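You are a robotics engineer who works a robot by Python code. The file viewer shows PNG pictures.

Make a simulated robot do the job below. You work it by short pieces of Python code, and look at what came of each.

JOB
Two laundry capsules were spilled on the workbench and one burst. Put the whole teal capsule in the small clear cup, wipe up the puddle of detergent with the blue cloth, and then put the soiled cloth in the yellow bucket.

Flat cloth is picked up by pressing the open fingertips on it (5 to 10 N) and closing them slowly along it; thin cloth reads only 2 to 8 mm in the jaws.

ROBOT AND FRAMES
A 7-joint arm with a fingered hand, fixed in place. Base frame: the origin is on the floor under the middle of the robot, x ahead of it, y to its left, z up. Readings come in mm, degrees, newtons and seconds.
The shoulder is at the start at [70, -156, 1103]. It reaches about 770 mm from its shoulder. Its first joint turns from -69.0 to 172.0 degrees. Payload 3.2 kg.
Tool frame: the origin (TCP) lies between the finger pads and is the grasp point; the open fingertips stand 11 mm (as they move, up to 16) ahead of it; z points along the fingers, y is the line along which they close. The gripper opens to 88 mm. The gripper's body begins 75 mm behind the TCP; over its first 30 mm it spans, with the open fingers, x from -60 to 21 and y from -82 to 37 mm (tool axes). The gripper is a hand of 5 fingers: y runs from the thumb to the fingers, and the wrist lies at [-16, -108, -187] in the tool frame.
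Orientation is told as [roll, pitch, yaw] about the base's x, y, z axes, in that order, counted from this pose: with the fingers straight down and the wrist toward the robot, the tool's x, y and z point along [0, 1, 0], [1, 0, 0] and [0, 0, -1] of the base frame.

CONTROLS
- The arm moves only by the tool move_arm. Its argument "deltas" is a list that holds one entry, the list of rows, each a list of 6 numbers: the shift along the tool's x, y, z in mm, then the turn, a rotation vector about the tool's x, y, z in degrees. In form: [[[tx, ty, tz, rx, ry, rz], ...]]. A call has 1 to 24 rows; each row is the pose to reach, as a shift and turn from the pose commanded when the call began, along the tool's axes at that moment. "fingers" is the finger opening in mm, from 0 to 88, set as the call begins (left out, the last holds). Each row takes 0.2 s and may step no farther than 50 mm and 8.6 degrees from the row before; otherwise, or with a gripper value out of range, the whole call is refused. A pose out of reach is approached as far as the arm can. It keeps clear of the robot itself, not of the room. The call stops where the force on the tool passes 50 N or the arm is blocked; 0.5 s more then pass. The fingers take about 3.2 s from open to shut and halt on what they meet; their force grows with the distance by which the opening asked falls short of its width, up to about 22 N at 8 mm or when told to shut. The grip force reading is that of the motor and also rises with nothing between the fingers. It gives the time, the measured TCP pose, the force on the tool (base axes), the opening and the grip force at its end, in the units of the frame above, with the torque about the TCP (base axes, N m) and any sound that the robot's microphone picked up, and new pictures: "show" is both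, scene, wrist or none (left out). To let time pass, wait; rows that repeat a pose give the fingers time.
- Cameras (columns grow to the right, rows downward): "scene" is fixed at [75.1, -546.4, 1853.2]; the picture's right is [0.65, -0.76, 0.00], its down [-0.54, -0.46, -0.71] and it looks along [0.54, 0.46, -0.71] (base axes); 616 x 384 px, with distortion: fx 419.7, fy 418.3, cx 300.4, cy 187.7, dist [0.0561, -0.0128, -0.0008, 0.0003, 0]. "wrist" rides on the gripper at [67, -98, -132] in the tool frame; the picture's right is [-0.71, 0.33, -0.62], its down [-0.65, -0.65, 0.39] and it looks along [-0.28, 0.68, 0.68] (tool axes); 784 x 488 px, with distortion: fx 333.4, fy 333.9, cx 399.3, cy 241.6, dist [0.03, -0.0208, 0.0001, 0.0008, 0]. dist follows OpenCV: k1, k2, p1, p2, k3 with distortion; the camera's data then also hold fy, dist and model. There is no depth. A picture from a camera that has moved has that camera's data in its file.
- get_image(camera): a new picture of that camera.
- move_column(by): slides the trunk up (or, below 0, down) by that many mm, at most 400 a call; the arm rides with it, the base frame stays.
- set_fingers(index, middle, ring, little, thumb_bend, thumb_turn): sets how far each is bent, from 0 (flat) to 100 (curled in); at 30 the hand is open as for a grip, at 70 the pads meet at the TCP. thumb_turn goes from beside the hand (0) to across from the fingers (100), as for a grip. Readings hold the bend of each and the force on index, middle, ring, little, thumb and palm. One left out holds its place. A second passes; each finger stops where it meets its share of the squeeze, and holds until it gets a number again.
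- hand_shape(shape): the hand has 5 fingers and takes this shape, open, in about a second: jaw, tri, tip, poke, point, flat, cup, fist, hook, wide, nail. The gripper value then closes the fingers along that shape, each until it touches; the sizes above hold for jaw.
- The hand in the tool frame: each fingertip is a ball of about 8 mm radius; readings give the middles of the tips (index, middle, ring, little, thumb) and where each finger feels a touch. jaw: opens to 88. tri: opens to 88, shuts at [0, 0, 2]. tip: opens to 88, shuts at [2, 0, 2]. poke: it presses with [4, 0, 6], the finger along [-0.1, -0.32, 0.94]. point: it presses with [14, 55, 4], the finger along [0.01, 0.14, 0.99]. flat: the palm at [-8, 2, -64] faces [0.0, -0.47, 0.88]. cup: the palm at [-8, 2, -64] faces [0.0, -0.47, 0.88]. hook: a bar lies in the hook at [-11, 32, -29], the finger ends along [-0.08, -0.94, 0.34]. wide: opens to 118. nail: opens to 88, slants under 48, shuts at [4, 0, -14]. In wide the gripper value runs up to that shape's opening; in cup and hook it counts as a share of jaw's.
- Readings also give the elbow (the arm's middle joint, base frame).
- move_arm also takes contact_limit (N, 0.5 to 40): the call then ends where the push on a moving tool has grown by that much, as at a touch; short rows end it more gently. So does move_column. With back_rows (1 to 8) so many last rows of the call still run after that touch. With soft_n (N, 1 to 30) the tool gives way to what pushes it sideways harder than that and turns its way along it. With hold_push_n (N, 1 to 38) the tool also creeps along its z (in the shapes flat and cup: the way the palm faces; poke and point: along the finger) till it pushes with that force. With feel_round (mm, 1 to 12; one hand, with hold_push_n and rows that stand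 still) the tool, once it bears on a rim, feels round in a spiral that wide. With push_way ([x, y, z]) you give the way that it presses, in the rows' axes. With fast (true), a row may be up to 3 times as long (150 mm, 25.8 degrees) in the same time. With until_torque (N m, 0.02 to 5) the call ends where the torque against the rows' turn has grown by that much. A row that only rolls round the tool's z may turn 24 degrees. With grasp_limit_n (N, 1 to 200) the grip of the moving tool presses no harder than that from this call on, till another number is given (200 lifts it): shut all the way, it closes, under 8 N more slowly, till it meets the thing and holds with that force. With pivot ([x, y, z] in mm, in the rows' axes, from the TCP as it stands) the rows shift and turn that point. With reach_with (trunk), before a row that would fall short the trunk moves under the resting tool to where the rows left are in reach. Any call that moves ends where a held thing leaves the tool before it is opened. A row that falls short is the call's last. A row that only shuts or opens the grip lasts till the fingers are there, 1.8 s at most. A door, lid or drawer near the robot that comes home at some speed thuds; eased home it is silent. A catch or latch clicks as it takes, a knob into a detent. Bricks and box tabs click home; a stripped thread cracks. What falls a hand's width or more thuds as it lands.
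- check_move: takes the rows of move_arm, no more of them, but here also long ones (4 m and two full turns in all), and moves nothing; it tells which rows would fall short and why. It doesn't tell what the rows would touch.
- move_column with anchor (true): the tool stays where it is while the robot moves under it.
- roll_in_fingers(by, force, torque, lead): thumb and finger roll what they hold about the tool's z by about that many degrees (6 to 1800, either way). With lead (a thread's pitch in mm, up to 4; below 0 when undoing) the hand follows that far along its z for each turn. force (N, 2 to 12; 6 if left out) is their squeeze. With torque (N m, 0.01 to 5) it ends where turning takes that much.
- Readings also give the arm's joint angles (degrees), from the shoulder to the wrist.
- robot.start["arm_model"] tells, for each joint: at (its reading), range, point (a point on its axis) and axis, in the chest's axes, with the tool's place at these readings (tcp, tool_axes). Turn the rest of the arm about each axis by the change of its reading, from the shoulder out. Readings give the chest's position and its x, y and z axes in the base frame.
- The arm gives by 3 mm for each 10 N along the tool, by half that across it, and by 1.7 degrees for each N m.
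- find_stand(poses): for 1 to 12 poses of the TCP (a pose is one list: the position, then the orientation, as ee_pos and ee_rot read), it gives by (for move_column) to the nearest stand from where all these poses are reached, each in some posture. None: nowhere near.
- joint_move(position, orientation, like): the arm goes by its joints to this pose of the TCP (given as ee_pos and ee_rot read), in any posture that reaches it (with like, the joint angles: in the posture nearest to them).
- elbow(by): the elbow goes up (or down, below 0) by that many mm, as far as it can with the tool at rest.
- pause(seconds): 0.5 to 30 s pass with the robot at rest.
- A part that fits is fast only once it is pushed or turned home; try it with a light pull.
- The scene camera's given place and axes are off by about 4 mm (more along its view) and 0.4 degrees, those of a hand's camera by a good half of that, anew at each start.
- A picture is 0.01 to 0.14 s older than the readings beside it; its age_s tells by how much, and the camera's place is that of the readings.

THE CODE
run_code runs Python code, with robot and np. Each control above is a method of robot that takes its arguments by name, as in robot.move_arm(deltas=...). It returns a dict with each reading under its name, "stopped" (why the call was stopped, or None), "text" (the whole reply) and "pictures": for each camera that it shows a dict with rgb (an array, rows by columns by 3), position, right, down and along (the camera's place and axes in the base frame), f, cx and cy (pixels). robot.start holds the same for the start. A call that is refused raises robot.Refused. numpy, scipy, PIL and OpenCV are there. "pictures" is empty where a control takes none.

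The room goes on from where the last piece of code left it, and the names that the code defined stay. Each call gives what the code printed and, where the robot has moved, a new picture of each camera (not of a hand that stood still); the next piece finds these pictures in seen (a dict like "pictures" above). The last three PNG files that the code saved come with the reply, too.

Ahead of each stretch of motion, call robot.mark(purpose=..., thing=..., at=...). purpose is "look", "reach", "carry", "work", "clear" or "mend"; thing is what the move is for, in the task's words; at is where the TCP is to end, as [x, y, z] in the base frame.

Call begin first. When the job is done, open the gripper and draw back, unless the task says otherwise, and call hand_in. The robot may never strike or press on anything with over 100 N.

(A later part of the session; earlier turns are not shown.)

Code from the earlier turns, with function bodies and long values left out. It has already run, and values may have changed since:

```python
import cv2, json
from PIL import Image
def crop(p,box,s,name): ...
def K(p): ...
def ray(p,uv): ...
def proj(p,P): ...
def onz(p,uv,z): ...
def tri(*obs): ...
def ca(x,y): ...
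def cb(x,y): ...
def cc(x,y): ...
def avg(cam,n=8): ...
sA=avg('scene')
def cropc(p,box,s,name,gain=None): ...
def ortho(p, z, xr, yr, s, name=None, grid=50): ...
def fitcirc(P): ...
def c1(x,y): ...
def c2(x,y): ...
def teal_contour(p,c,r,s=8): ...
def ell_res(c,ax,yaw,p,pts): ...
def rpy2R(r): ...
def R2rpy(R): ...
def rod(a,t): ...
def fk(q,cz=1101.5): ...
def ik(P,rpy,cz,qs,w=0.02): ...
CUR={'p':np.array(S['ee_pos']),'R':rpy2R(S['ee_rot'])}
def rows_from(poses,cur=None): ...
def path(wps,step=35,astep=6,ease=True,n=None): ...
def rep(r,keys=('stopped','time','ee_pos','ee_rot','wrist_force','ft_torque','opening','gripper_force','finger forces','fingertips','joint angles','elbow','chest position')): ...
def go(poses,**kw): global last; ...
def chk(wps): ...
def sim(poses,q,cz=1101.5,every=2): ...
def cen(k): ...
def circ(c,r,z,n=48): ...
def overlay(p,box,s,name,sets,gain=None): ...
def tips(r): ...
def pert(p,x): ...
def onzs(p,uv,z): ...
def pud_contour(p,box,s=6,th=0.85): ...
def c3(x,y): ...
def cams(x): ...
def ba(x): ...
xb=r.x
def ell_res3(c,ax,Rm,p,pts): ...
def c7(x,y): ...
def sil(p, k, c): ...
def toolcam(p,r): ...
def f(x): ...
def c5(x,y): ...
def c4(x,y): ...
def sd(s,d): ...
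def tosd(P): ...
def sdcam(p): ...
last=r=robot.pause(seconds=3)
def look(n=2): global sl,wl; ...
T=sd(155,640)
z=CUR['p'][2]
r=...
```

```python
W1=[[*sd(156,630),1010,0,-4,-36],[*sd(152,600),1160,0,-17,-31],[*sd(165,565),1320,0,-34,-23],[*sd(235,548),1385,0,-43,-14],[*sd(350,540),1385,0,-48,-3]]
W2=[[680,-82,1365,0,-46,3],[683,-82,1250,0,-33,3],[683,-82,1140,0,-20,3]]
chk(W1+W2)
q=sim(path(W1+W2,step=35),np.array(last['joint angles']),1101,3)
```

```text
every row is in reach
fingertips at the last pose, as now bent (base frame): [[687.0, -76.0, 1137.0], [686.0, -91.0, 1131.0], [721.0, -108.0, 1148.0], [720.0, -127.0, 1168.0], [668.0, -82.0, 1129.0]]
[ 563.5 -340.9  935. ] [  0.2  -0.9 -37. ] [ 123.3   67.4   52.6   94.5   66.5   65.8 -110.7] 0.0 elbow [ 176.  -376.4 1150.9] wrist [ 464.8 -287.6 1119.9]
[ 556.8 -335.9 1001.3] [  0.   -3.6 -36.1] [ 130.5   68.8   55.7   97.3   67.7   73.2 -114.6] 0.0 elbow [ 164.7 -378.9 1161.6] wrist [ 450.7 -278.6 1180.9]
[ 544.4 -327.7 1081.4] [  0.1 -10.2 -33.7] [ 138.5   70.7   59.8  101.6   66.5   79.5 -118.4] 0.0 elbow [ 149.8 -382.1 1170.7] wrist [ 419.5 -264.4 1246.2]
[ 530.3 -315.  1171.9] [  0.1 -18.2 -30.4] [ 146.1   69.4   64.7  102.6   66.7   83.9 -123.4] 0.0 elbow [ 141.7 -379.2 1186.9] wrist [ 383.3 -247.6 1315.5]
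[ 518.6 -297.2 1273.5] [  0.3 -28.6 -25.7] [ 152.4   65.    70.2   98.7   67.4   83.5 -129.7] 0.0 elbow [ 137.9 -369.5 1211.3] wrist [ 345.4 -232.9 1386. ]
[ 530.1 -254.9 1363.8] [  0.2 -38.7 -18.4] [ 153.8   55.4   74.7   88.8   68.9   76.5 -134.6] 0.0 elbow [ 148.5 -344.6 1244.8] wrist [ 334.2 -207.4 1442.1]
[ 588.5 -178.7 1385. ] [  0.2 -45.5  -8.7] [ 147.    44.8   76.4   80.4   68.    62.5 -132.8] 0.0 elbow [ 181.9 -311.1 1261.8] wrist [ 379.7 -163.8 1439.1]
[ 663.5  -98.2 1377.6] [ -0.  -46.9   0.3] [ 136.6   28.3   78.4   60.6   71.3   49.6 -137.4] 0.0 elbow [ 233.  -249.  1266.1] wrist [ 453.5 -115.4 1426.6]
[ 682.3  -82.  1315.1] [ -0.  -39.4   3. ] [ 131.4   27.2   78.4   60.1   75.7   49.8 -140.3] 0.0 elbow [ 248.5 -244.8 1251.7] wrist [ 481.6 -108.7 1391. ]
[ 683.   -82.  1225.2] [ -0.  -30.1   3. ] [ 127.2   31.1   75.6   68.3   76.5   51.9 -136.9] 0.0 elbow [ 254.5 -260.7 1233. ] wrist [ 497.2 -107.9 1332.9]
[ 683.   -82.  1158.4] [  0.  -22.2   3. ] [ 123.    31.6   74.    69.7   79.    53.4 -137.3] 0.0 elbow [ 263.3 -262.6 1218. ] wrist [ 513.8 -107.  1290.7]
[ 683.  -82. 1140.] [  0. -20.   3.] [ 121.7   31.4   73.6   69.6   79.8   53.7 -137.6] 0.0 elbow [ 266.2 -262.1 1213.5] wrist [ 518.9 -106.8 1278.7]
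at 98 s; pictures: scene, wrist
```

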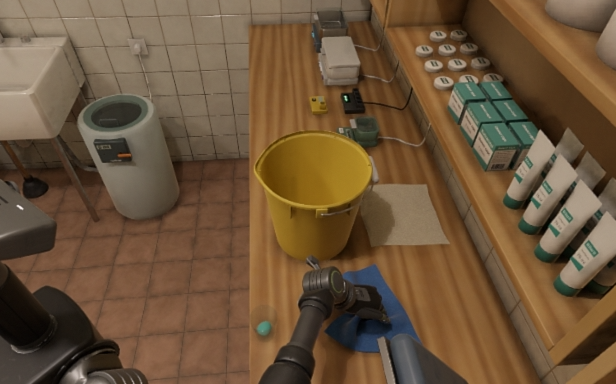

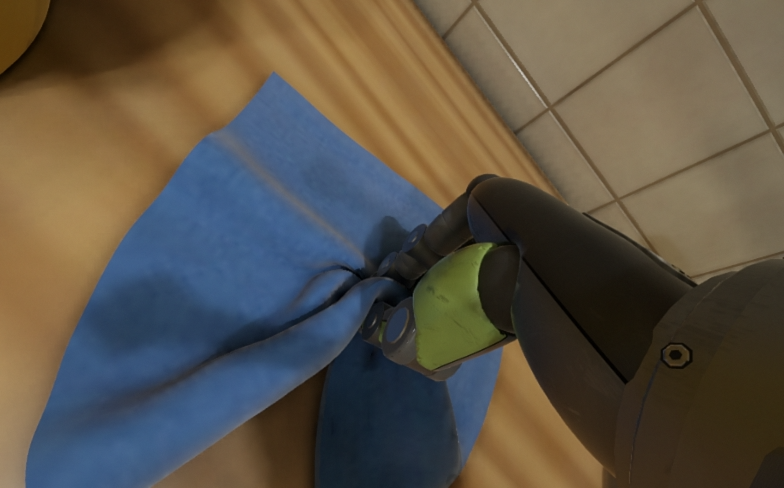

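```python
robot.mark(purpose='carry',thing='soiled cloth',at=[683,-82,1140])
r=go(path(W1[:2],step=26),show='both');rep(r,('stopped','ee_pos','opening','wrist_force','joint angles','elbow'))
look(6)
cropc(sl,(220,230,440,384),5,'c.png')
```

```text
stopped None
ee_pos [532.6, -319.1, 1156.9]
opening 7.3
wrist_force [0.1, -0.8, -0.5]
joint angles [147.1, 69.4, 61.6, 102.5, 67.6, 83.2, -123.0]
elbow [140.7, -380.1, 1187.7]
* joints allow a turn about the tool's z of [100.0, -30.0]
at 102 s; pictures: scene, wrist, a.png, b.png, c.png
```

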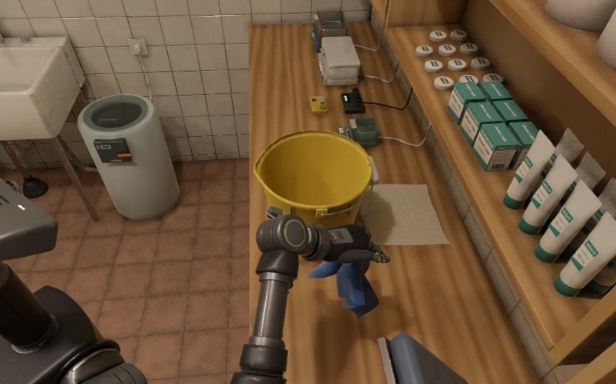

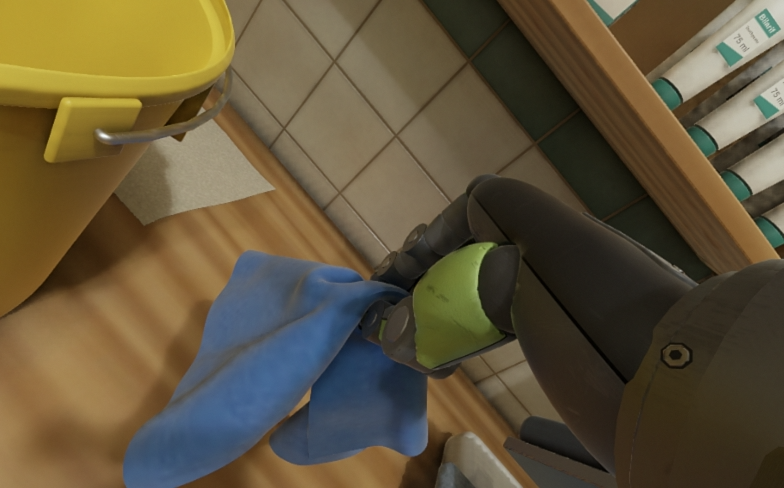

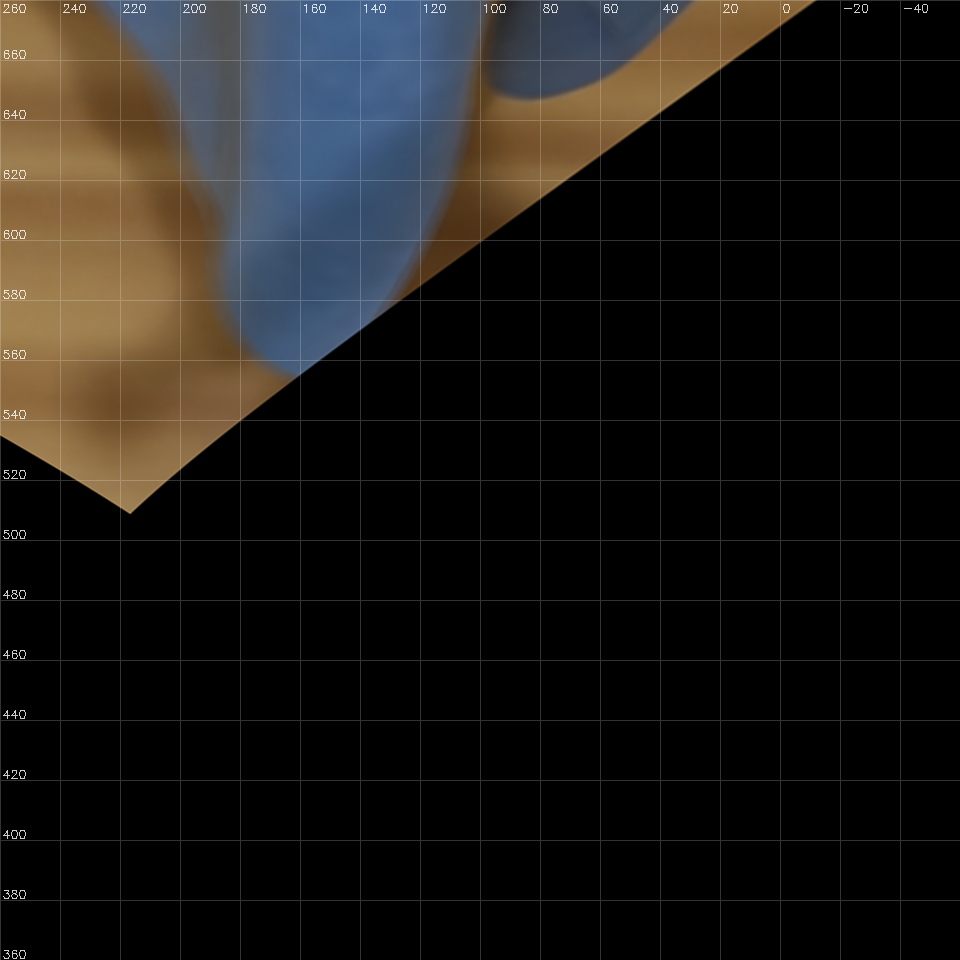

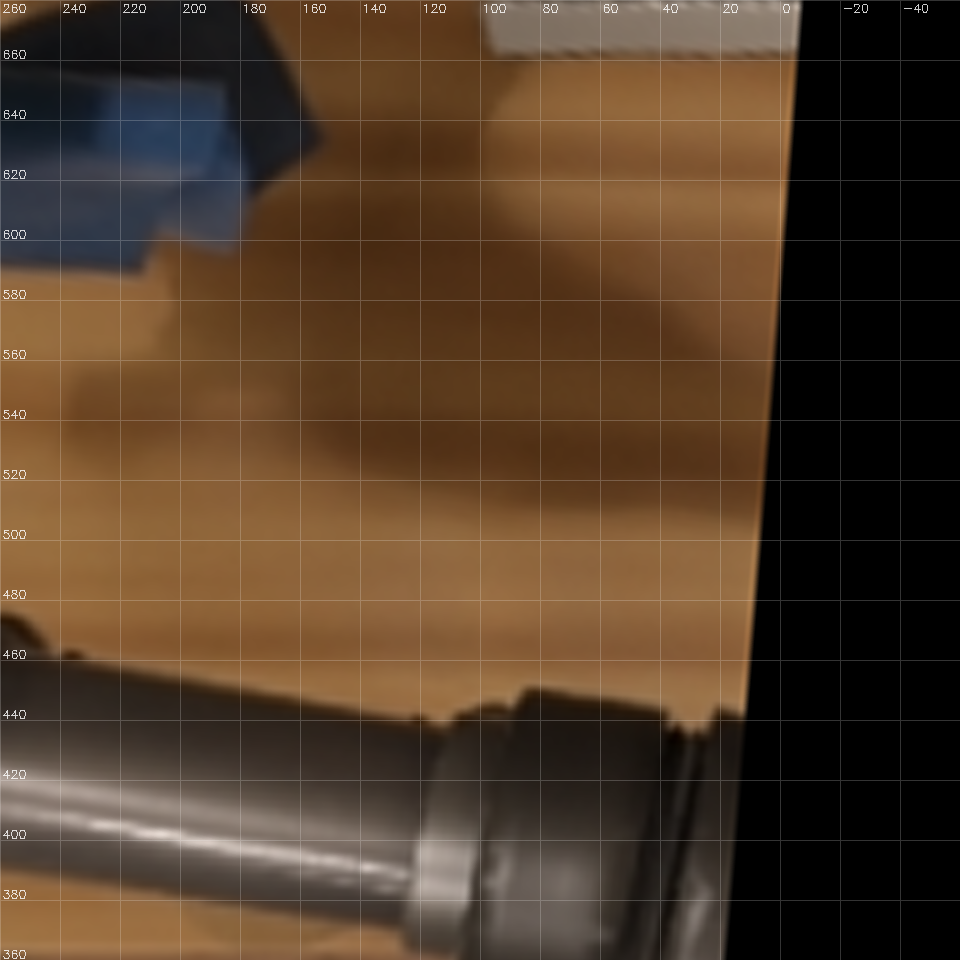

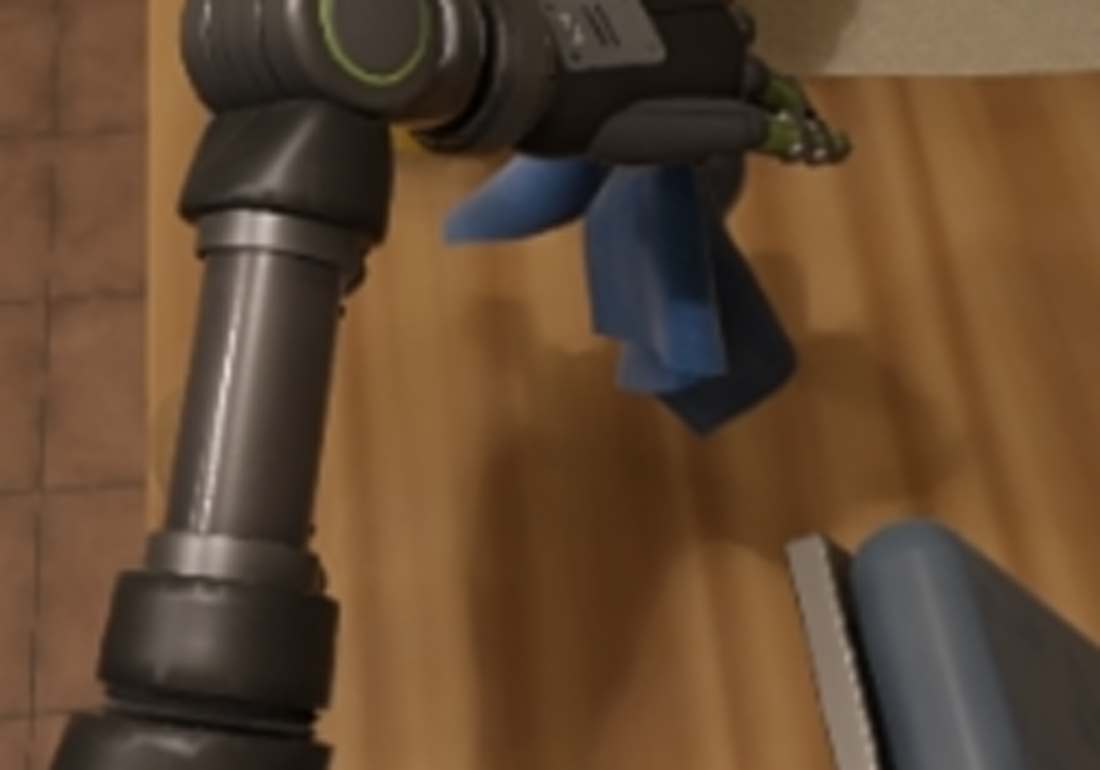

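```python
r=go(path([[*sd(165,565),1310,0,-32,-23],[*sd(235,548),1370,0,-41,-14],[*sd(350,542),1372,0,-46,-3],[686,-82,1335,0,-43,3]],step=28),show='both');rep(r,('stopped','ee_pos','opening','wrist_force','joint angles','elbow'))
sl=avg('scene',10);wl=avg('wrist',2)
ortho(sdcam(pert(sl,xb[:6])),901,(350,800),(-20,330),2.2,'a.png',grid=0)
A=cv2.GaussianBlur(sA['f32'],(0,0),.7);B=cv2.GaussianBlur(sl['f32'],(0,0),.7)
hh=lambda X: X[...,1]/(X[...,0]+1)
D=np.hstack([hh(A)[262:384,245:400],hh(B)[262:384,245:400]])
Image.fromarray(cv2.resize(np.clip((D-.55)*700,0,255).astype(np.uint8),None,fx=5,fy=5,interpolation=cv2.INTER_CUBIC)).save('b.png')
cropc(sl,(180,40,460,290),4,'c.png')
```

```text
stopped None
ee_pos [684.8, -81.6, 1336.2]
opening 8.2
wrist_force [0.2, -0.9, -0.6]
joint angles [133.9, 26.9, 75.6, 60.1, 74.9, 46.1, -138.0]
elbow [244.6, -244.6, 1258.4]
* joints allow a turn about the tool's z of [50.0, -10.0]
at 109 s; pictures: scene, wrist, a.png, b.png, c.png
```

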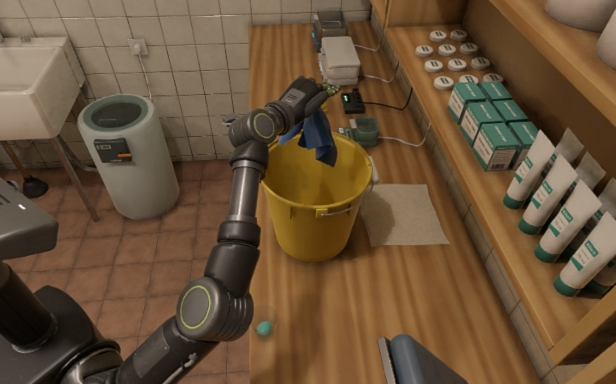

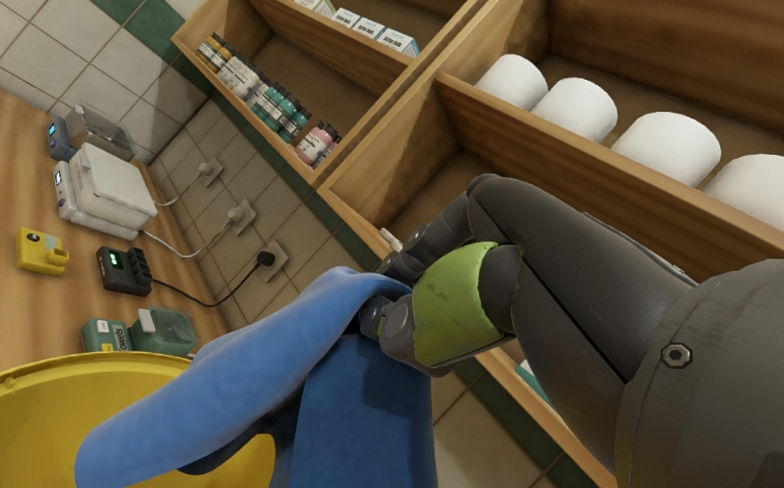

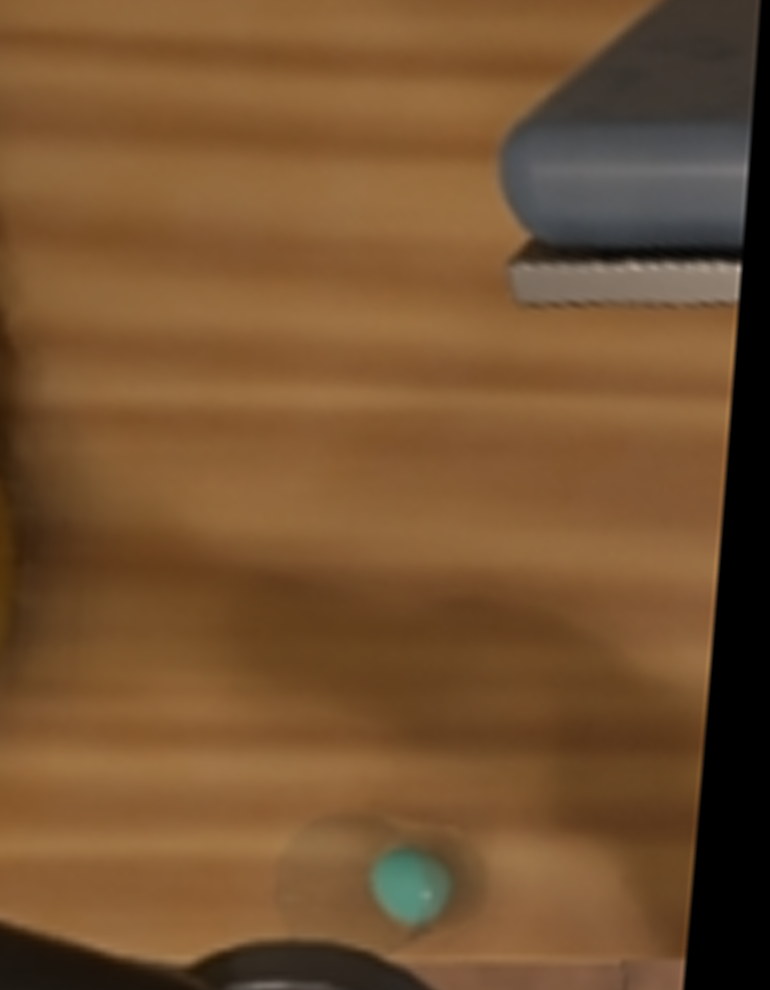

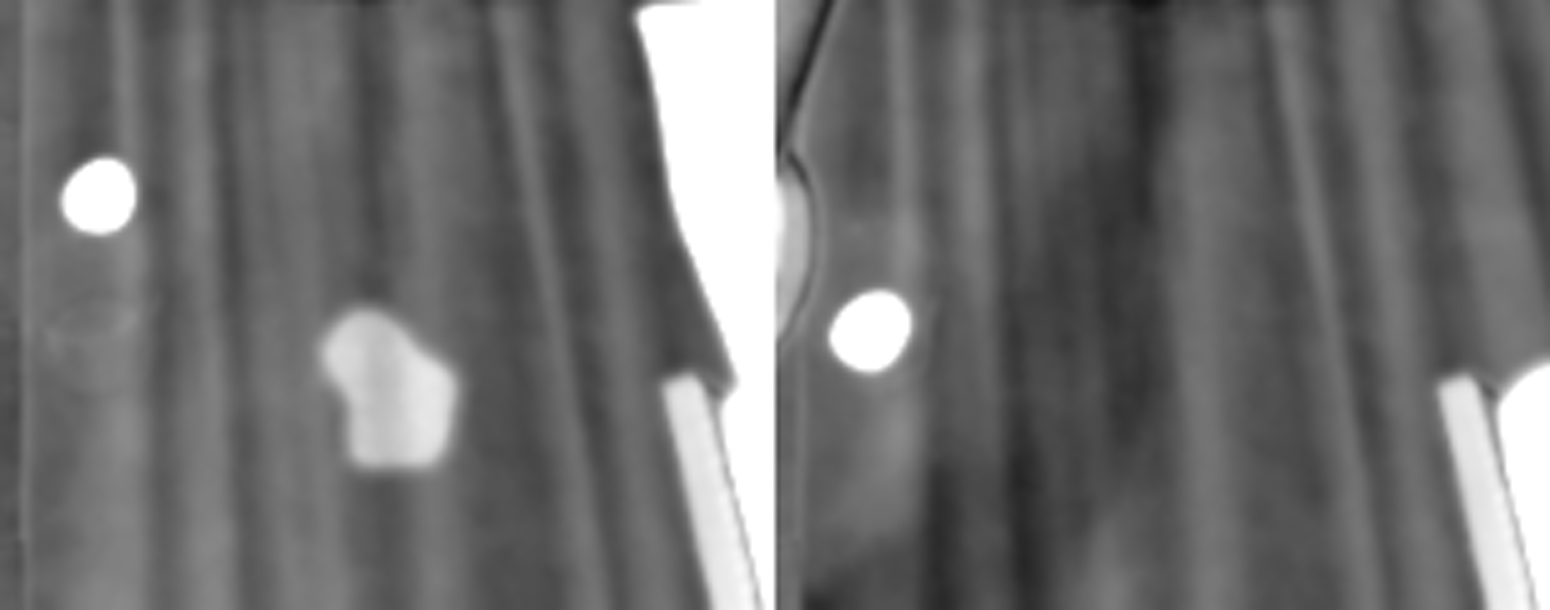

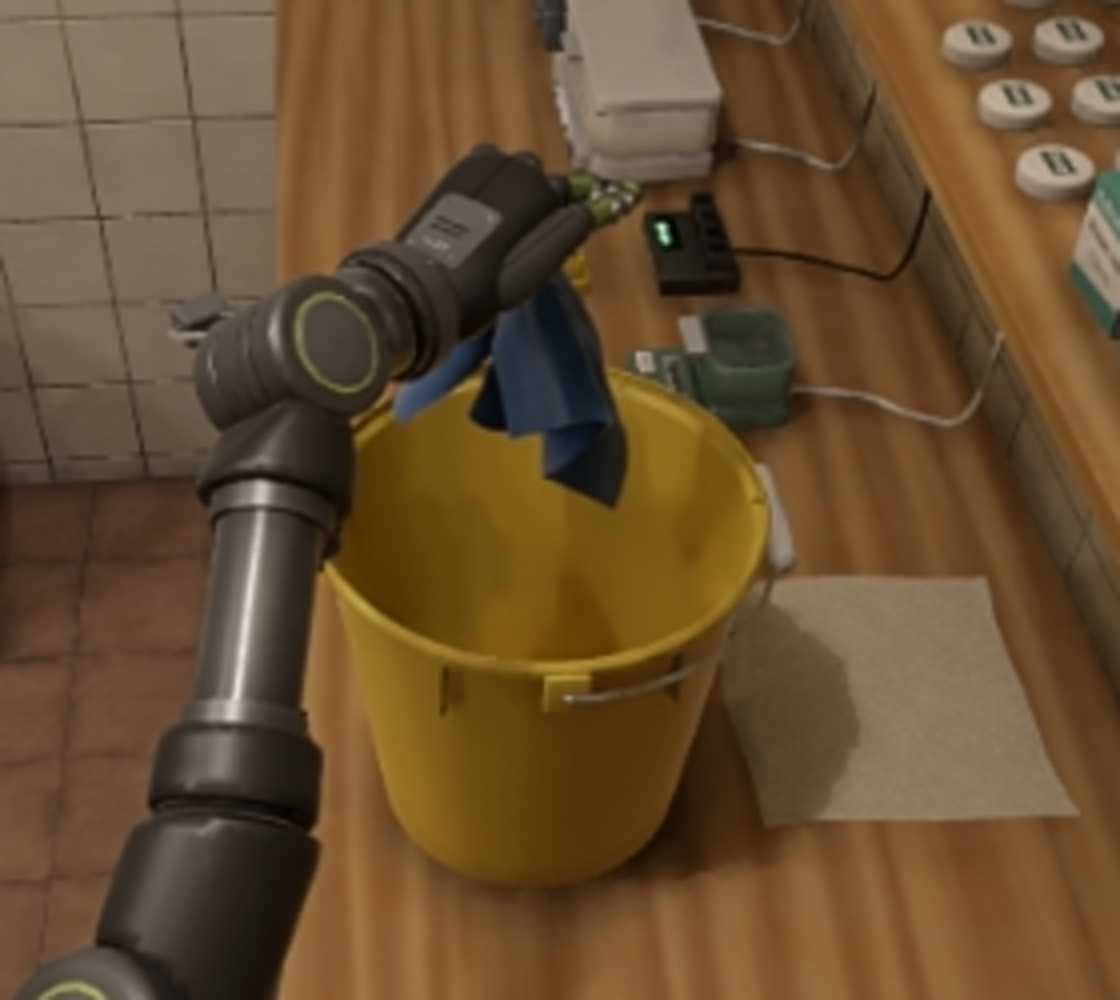

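```python
robot.mark(purpose='carry',thing='soiled cloth',at=[698,-90,1135])
r=go(path([[696,-90,1250,0,-33,2],[698,-90,1135,0,-19,2]],step=24,astep=4),show='both');rep(r,('stopped','ee_pos','opening','wrist_force','joint angles','elbow'))
cropc(r['pictures']['scene'],(180,60,460,290),4,'c.png')
```

```text
stopped None
ee_pos [695.5, -89.5, 1133.9]
opening 7.2
wrist_force [0.2, 0.2, -0.3]
joint angles [120.7, 29.3, 72.7, 65.0, 81.3, 53.1, -139.6]
elbow [273.1, -255.7, 1209.9]
* joints allow a turn about the tool's z of [60.0, -20.0]
at 112 s; pictures: scene, wrist, c.png
```

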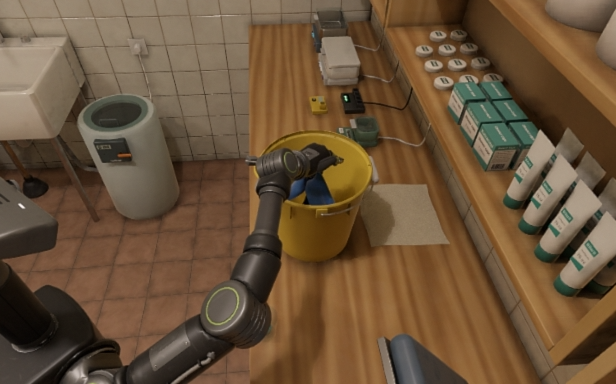

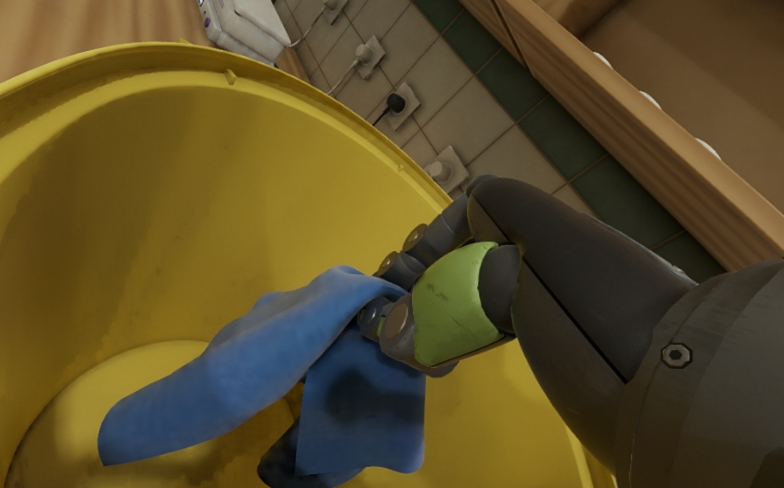

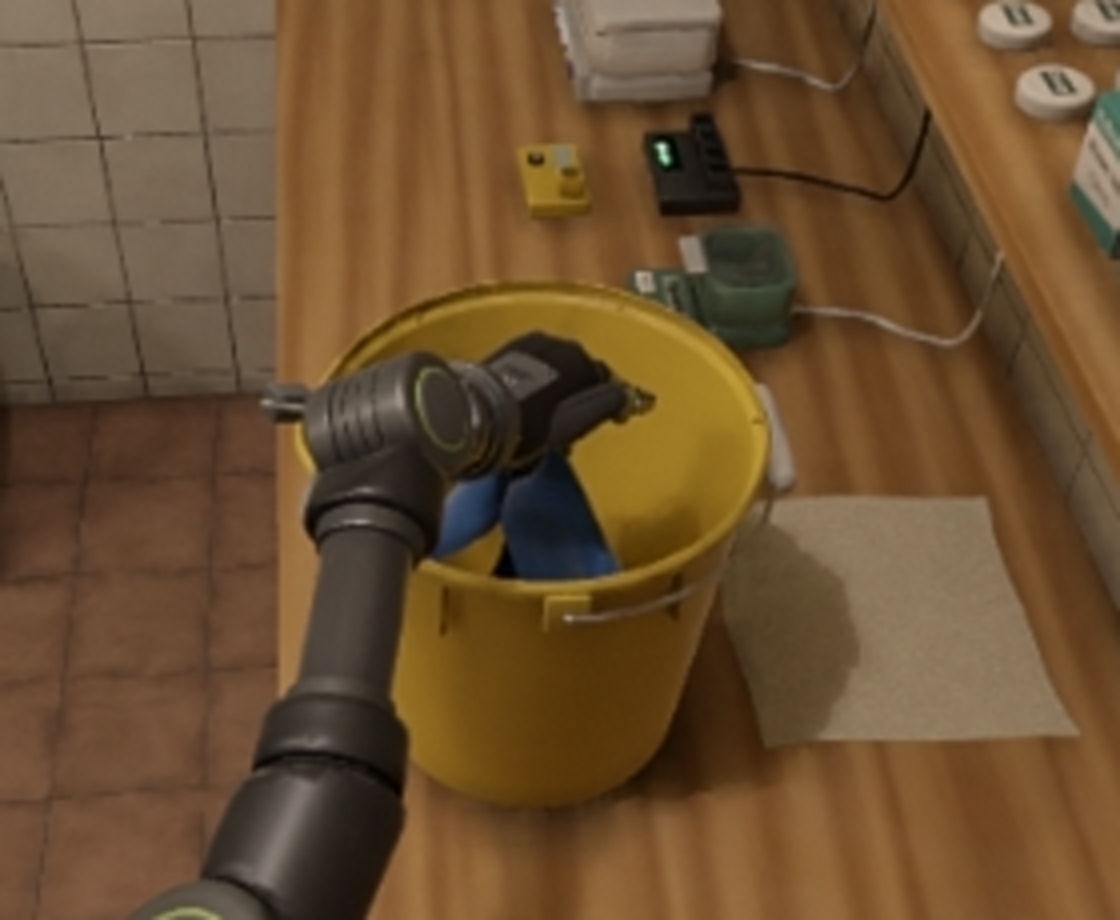

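```python
robot.mark(purpose='clear',thing='soiled cloth',at=[698,-90,1135])
r=go([(CUR['p'],CUR['R'])],fingers=88,show='both');rep(r,('stopped','ee_pos','opening','wrist_force'))
```

```text
stopped None
ee_pos [695.7, -89.3, 1134.1]
opening 85.0
wrist_force [0.5, 1.0, 0.1]
* mean force [-0.19, -0.05, -0.02]
* joints allow a turn about the tool's z of [60.0, -20.0]
at 114 s; pictures: scene, wrist
```

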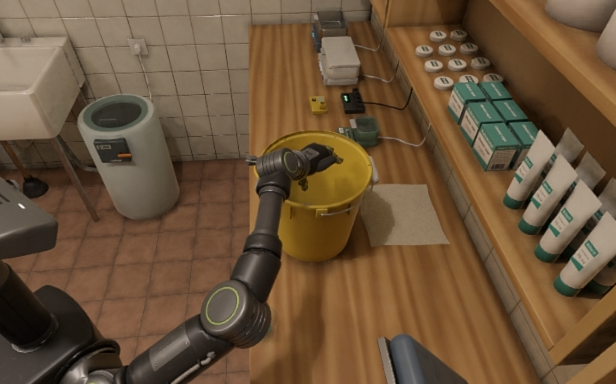

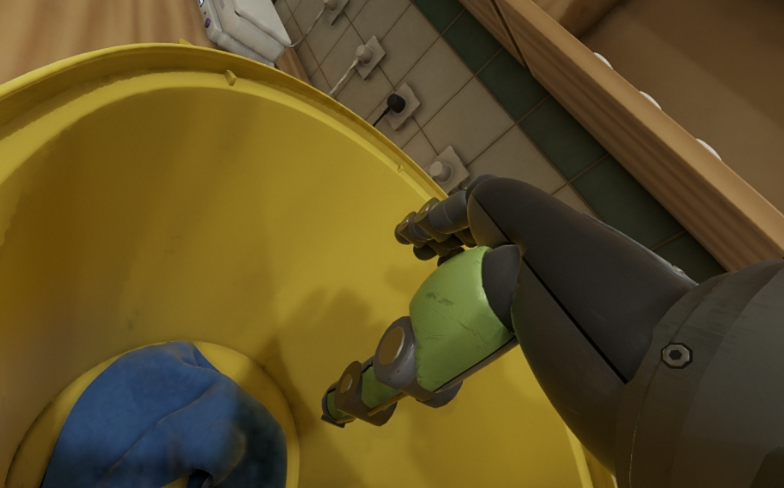

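```python
robot.mark(purpose='clear',thing='yellow bucket',at=[480,0,1310])
W=[[665,-80,1235,0,-21,2],[480,0,1310,0,-19,0]]
chk(W)
r=go(path(W,step=30),show='both');rep(r,('stopped','ee_pos','opening','wrist_force'))
sl=avg('scene',10)
cropc(sl,(220,110,520,384),4,'a.png')
d=np.abs(sl['f32']-sA['f32']).max(2);Image.fromarray(cv2.resize(np.clip(d*6,0,255).astype(np.uint8),None,fx=2,fy=2)).save('b.png')
```

```text
every row is in reach
fingertips at the last pose, as now bent (base frame): [[522.0, 9.0, 1324.0], [528.0, -10.0, 1323.0], [526.0, -27.0, 1327.0], [514.0, -45.0, 1342.0], [428.0, -1.0, 1289.0]]
stopped None
ee_pos [474.8, 0.1, 1309.6]
opening 85.0
wrist_force [0.4, 0.6, -0.2]
* joints allow a turn about the tool's z of [70.0, -40.0]
at 117 s; pictures: scene, wrist, a.png, b.png
```

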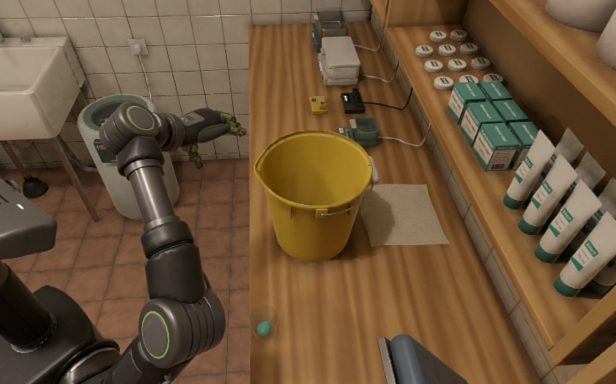

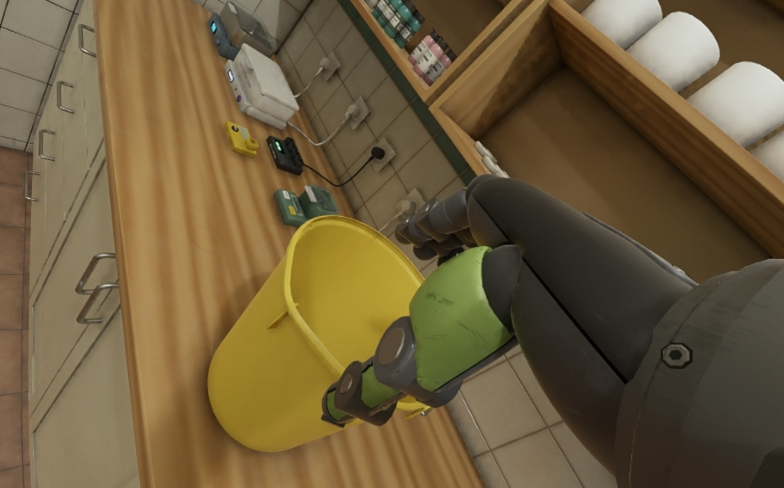

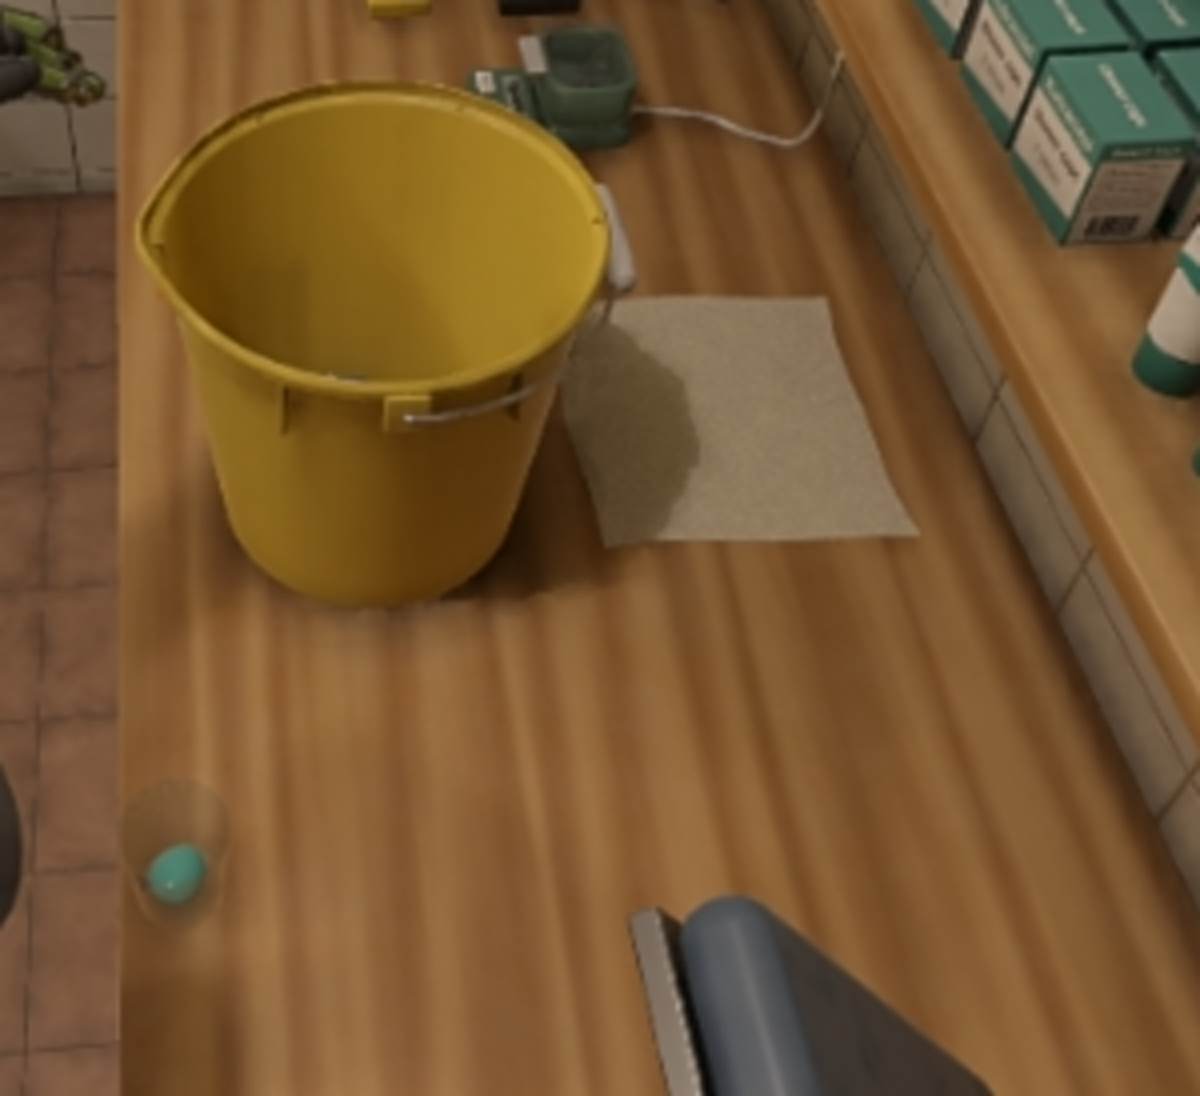

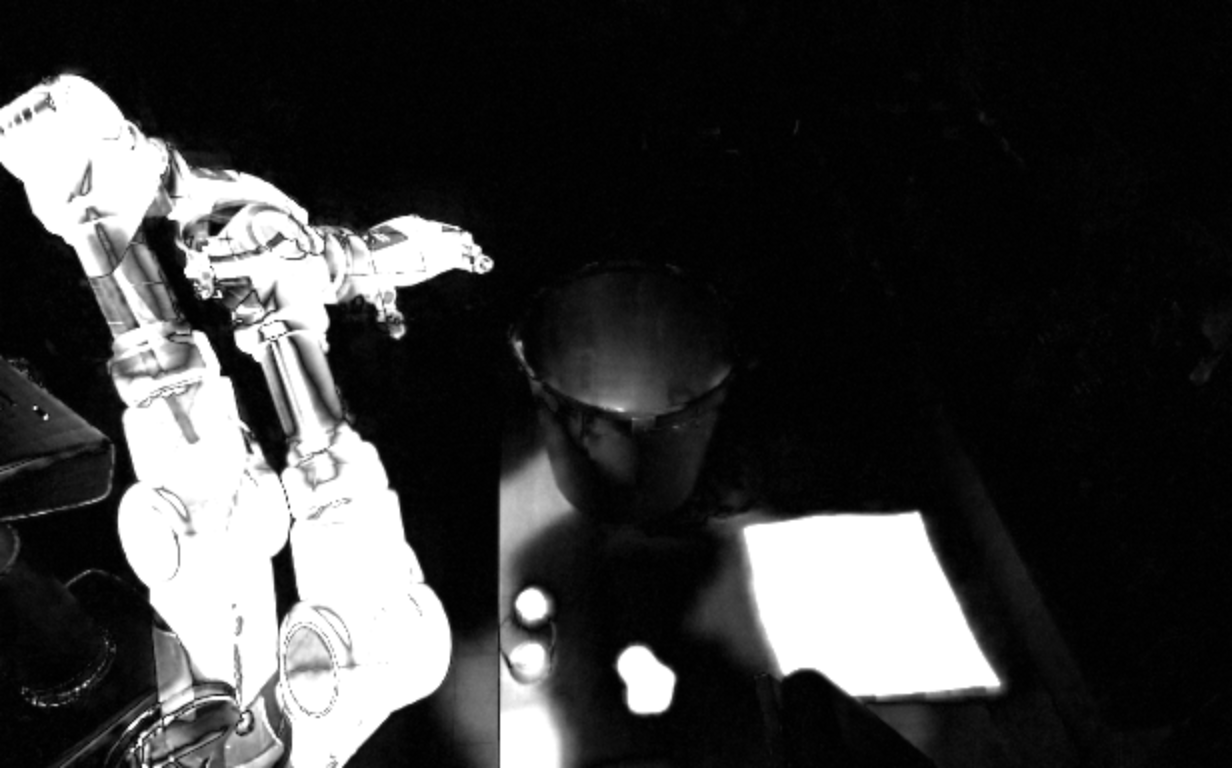

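Request:
hand_in()

```text
Handed in.
```

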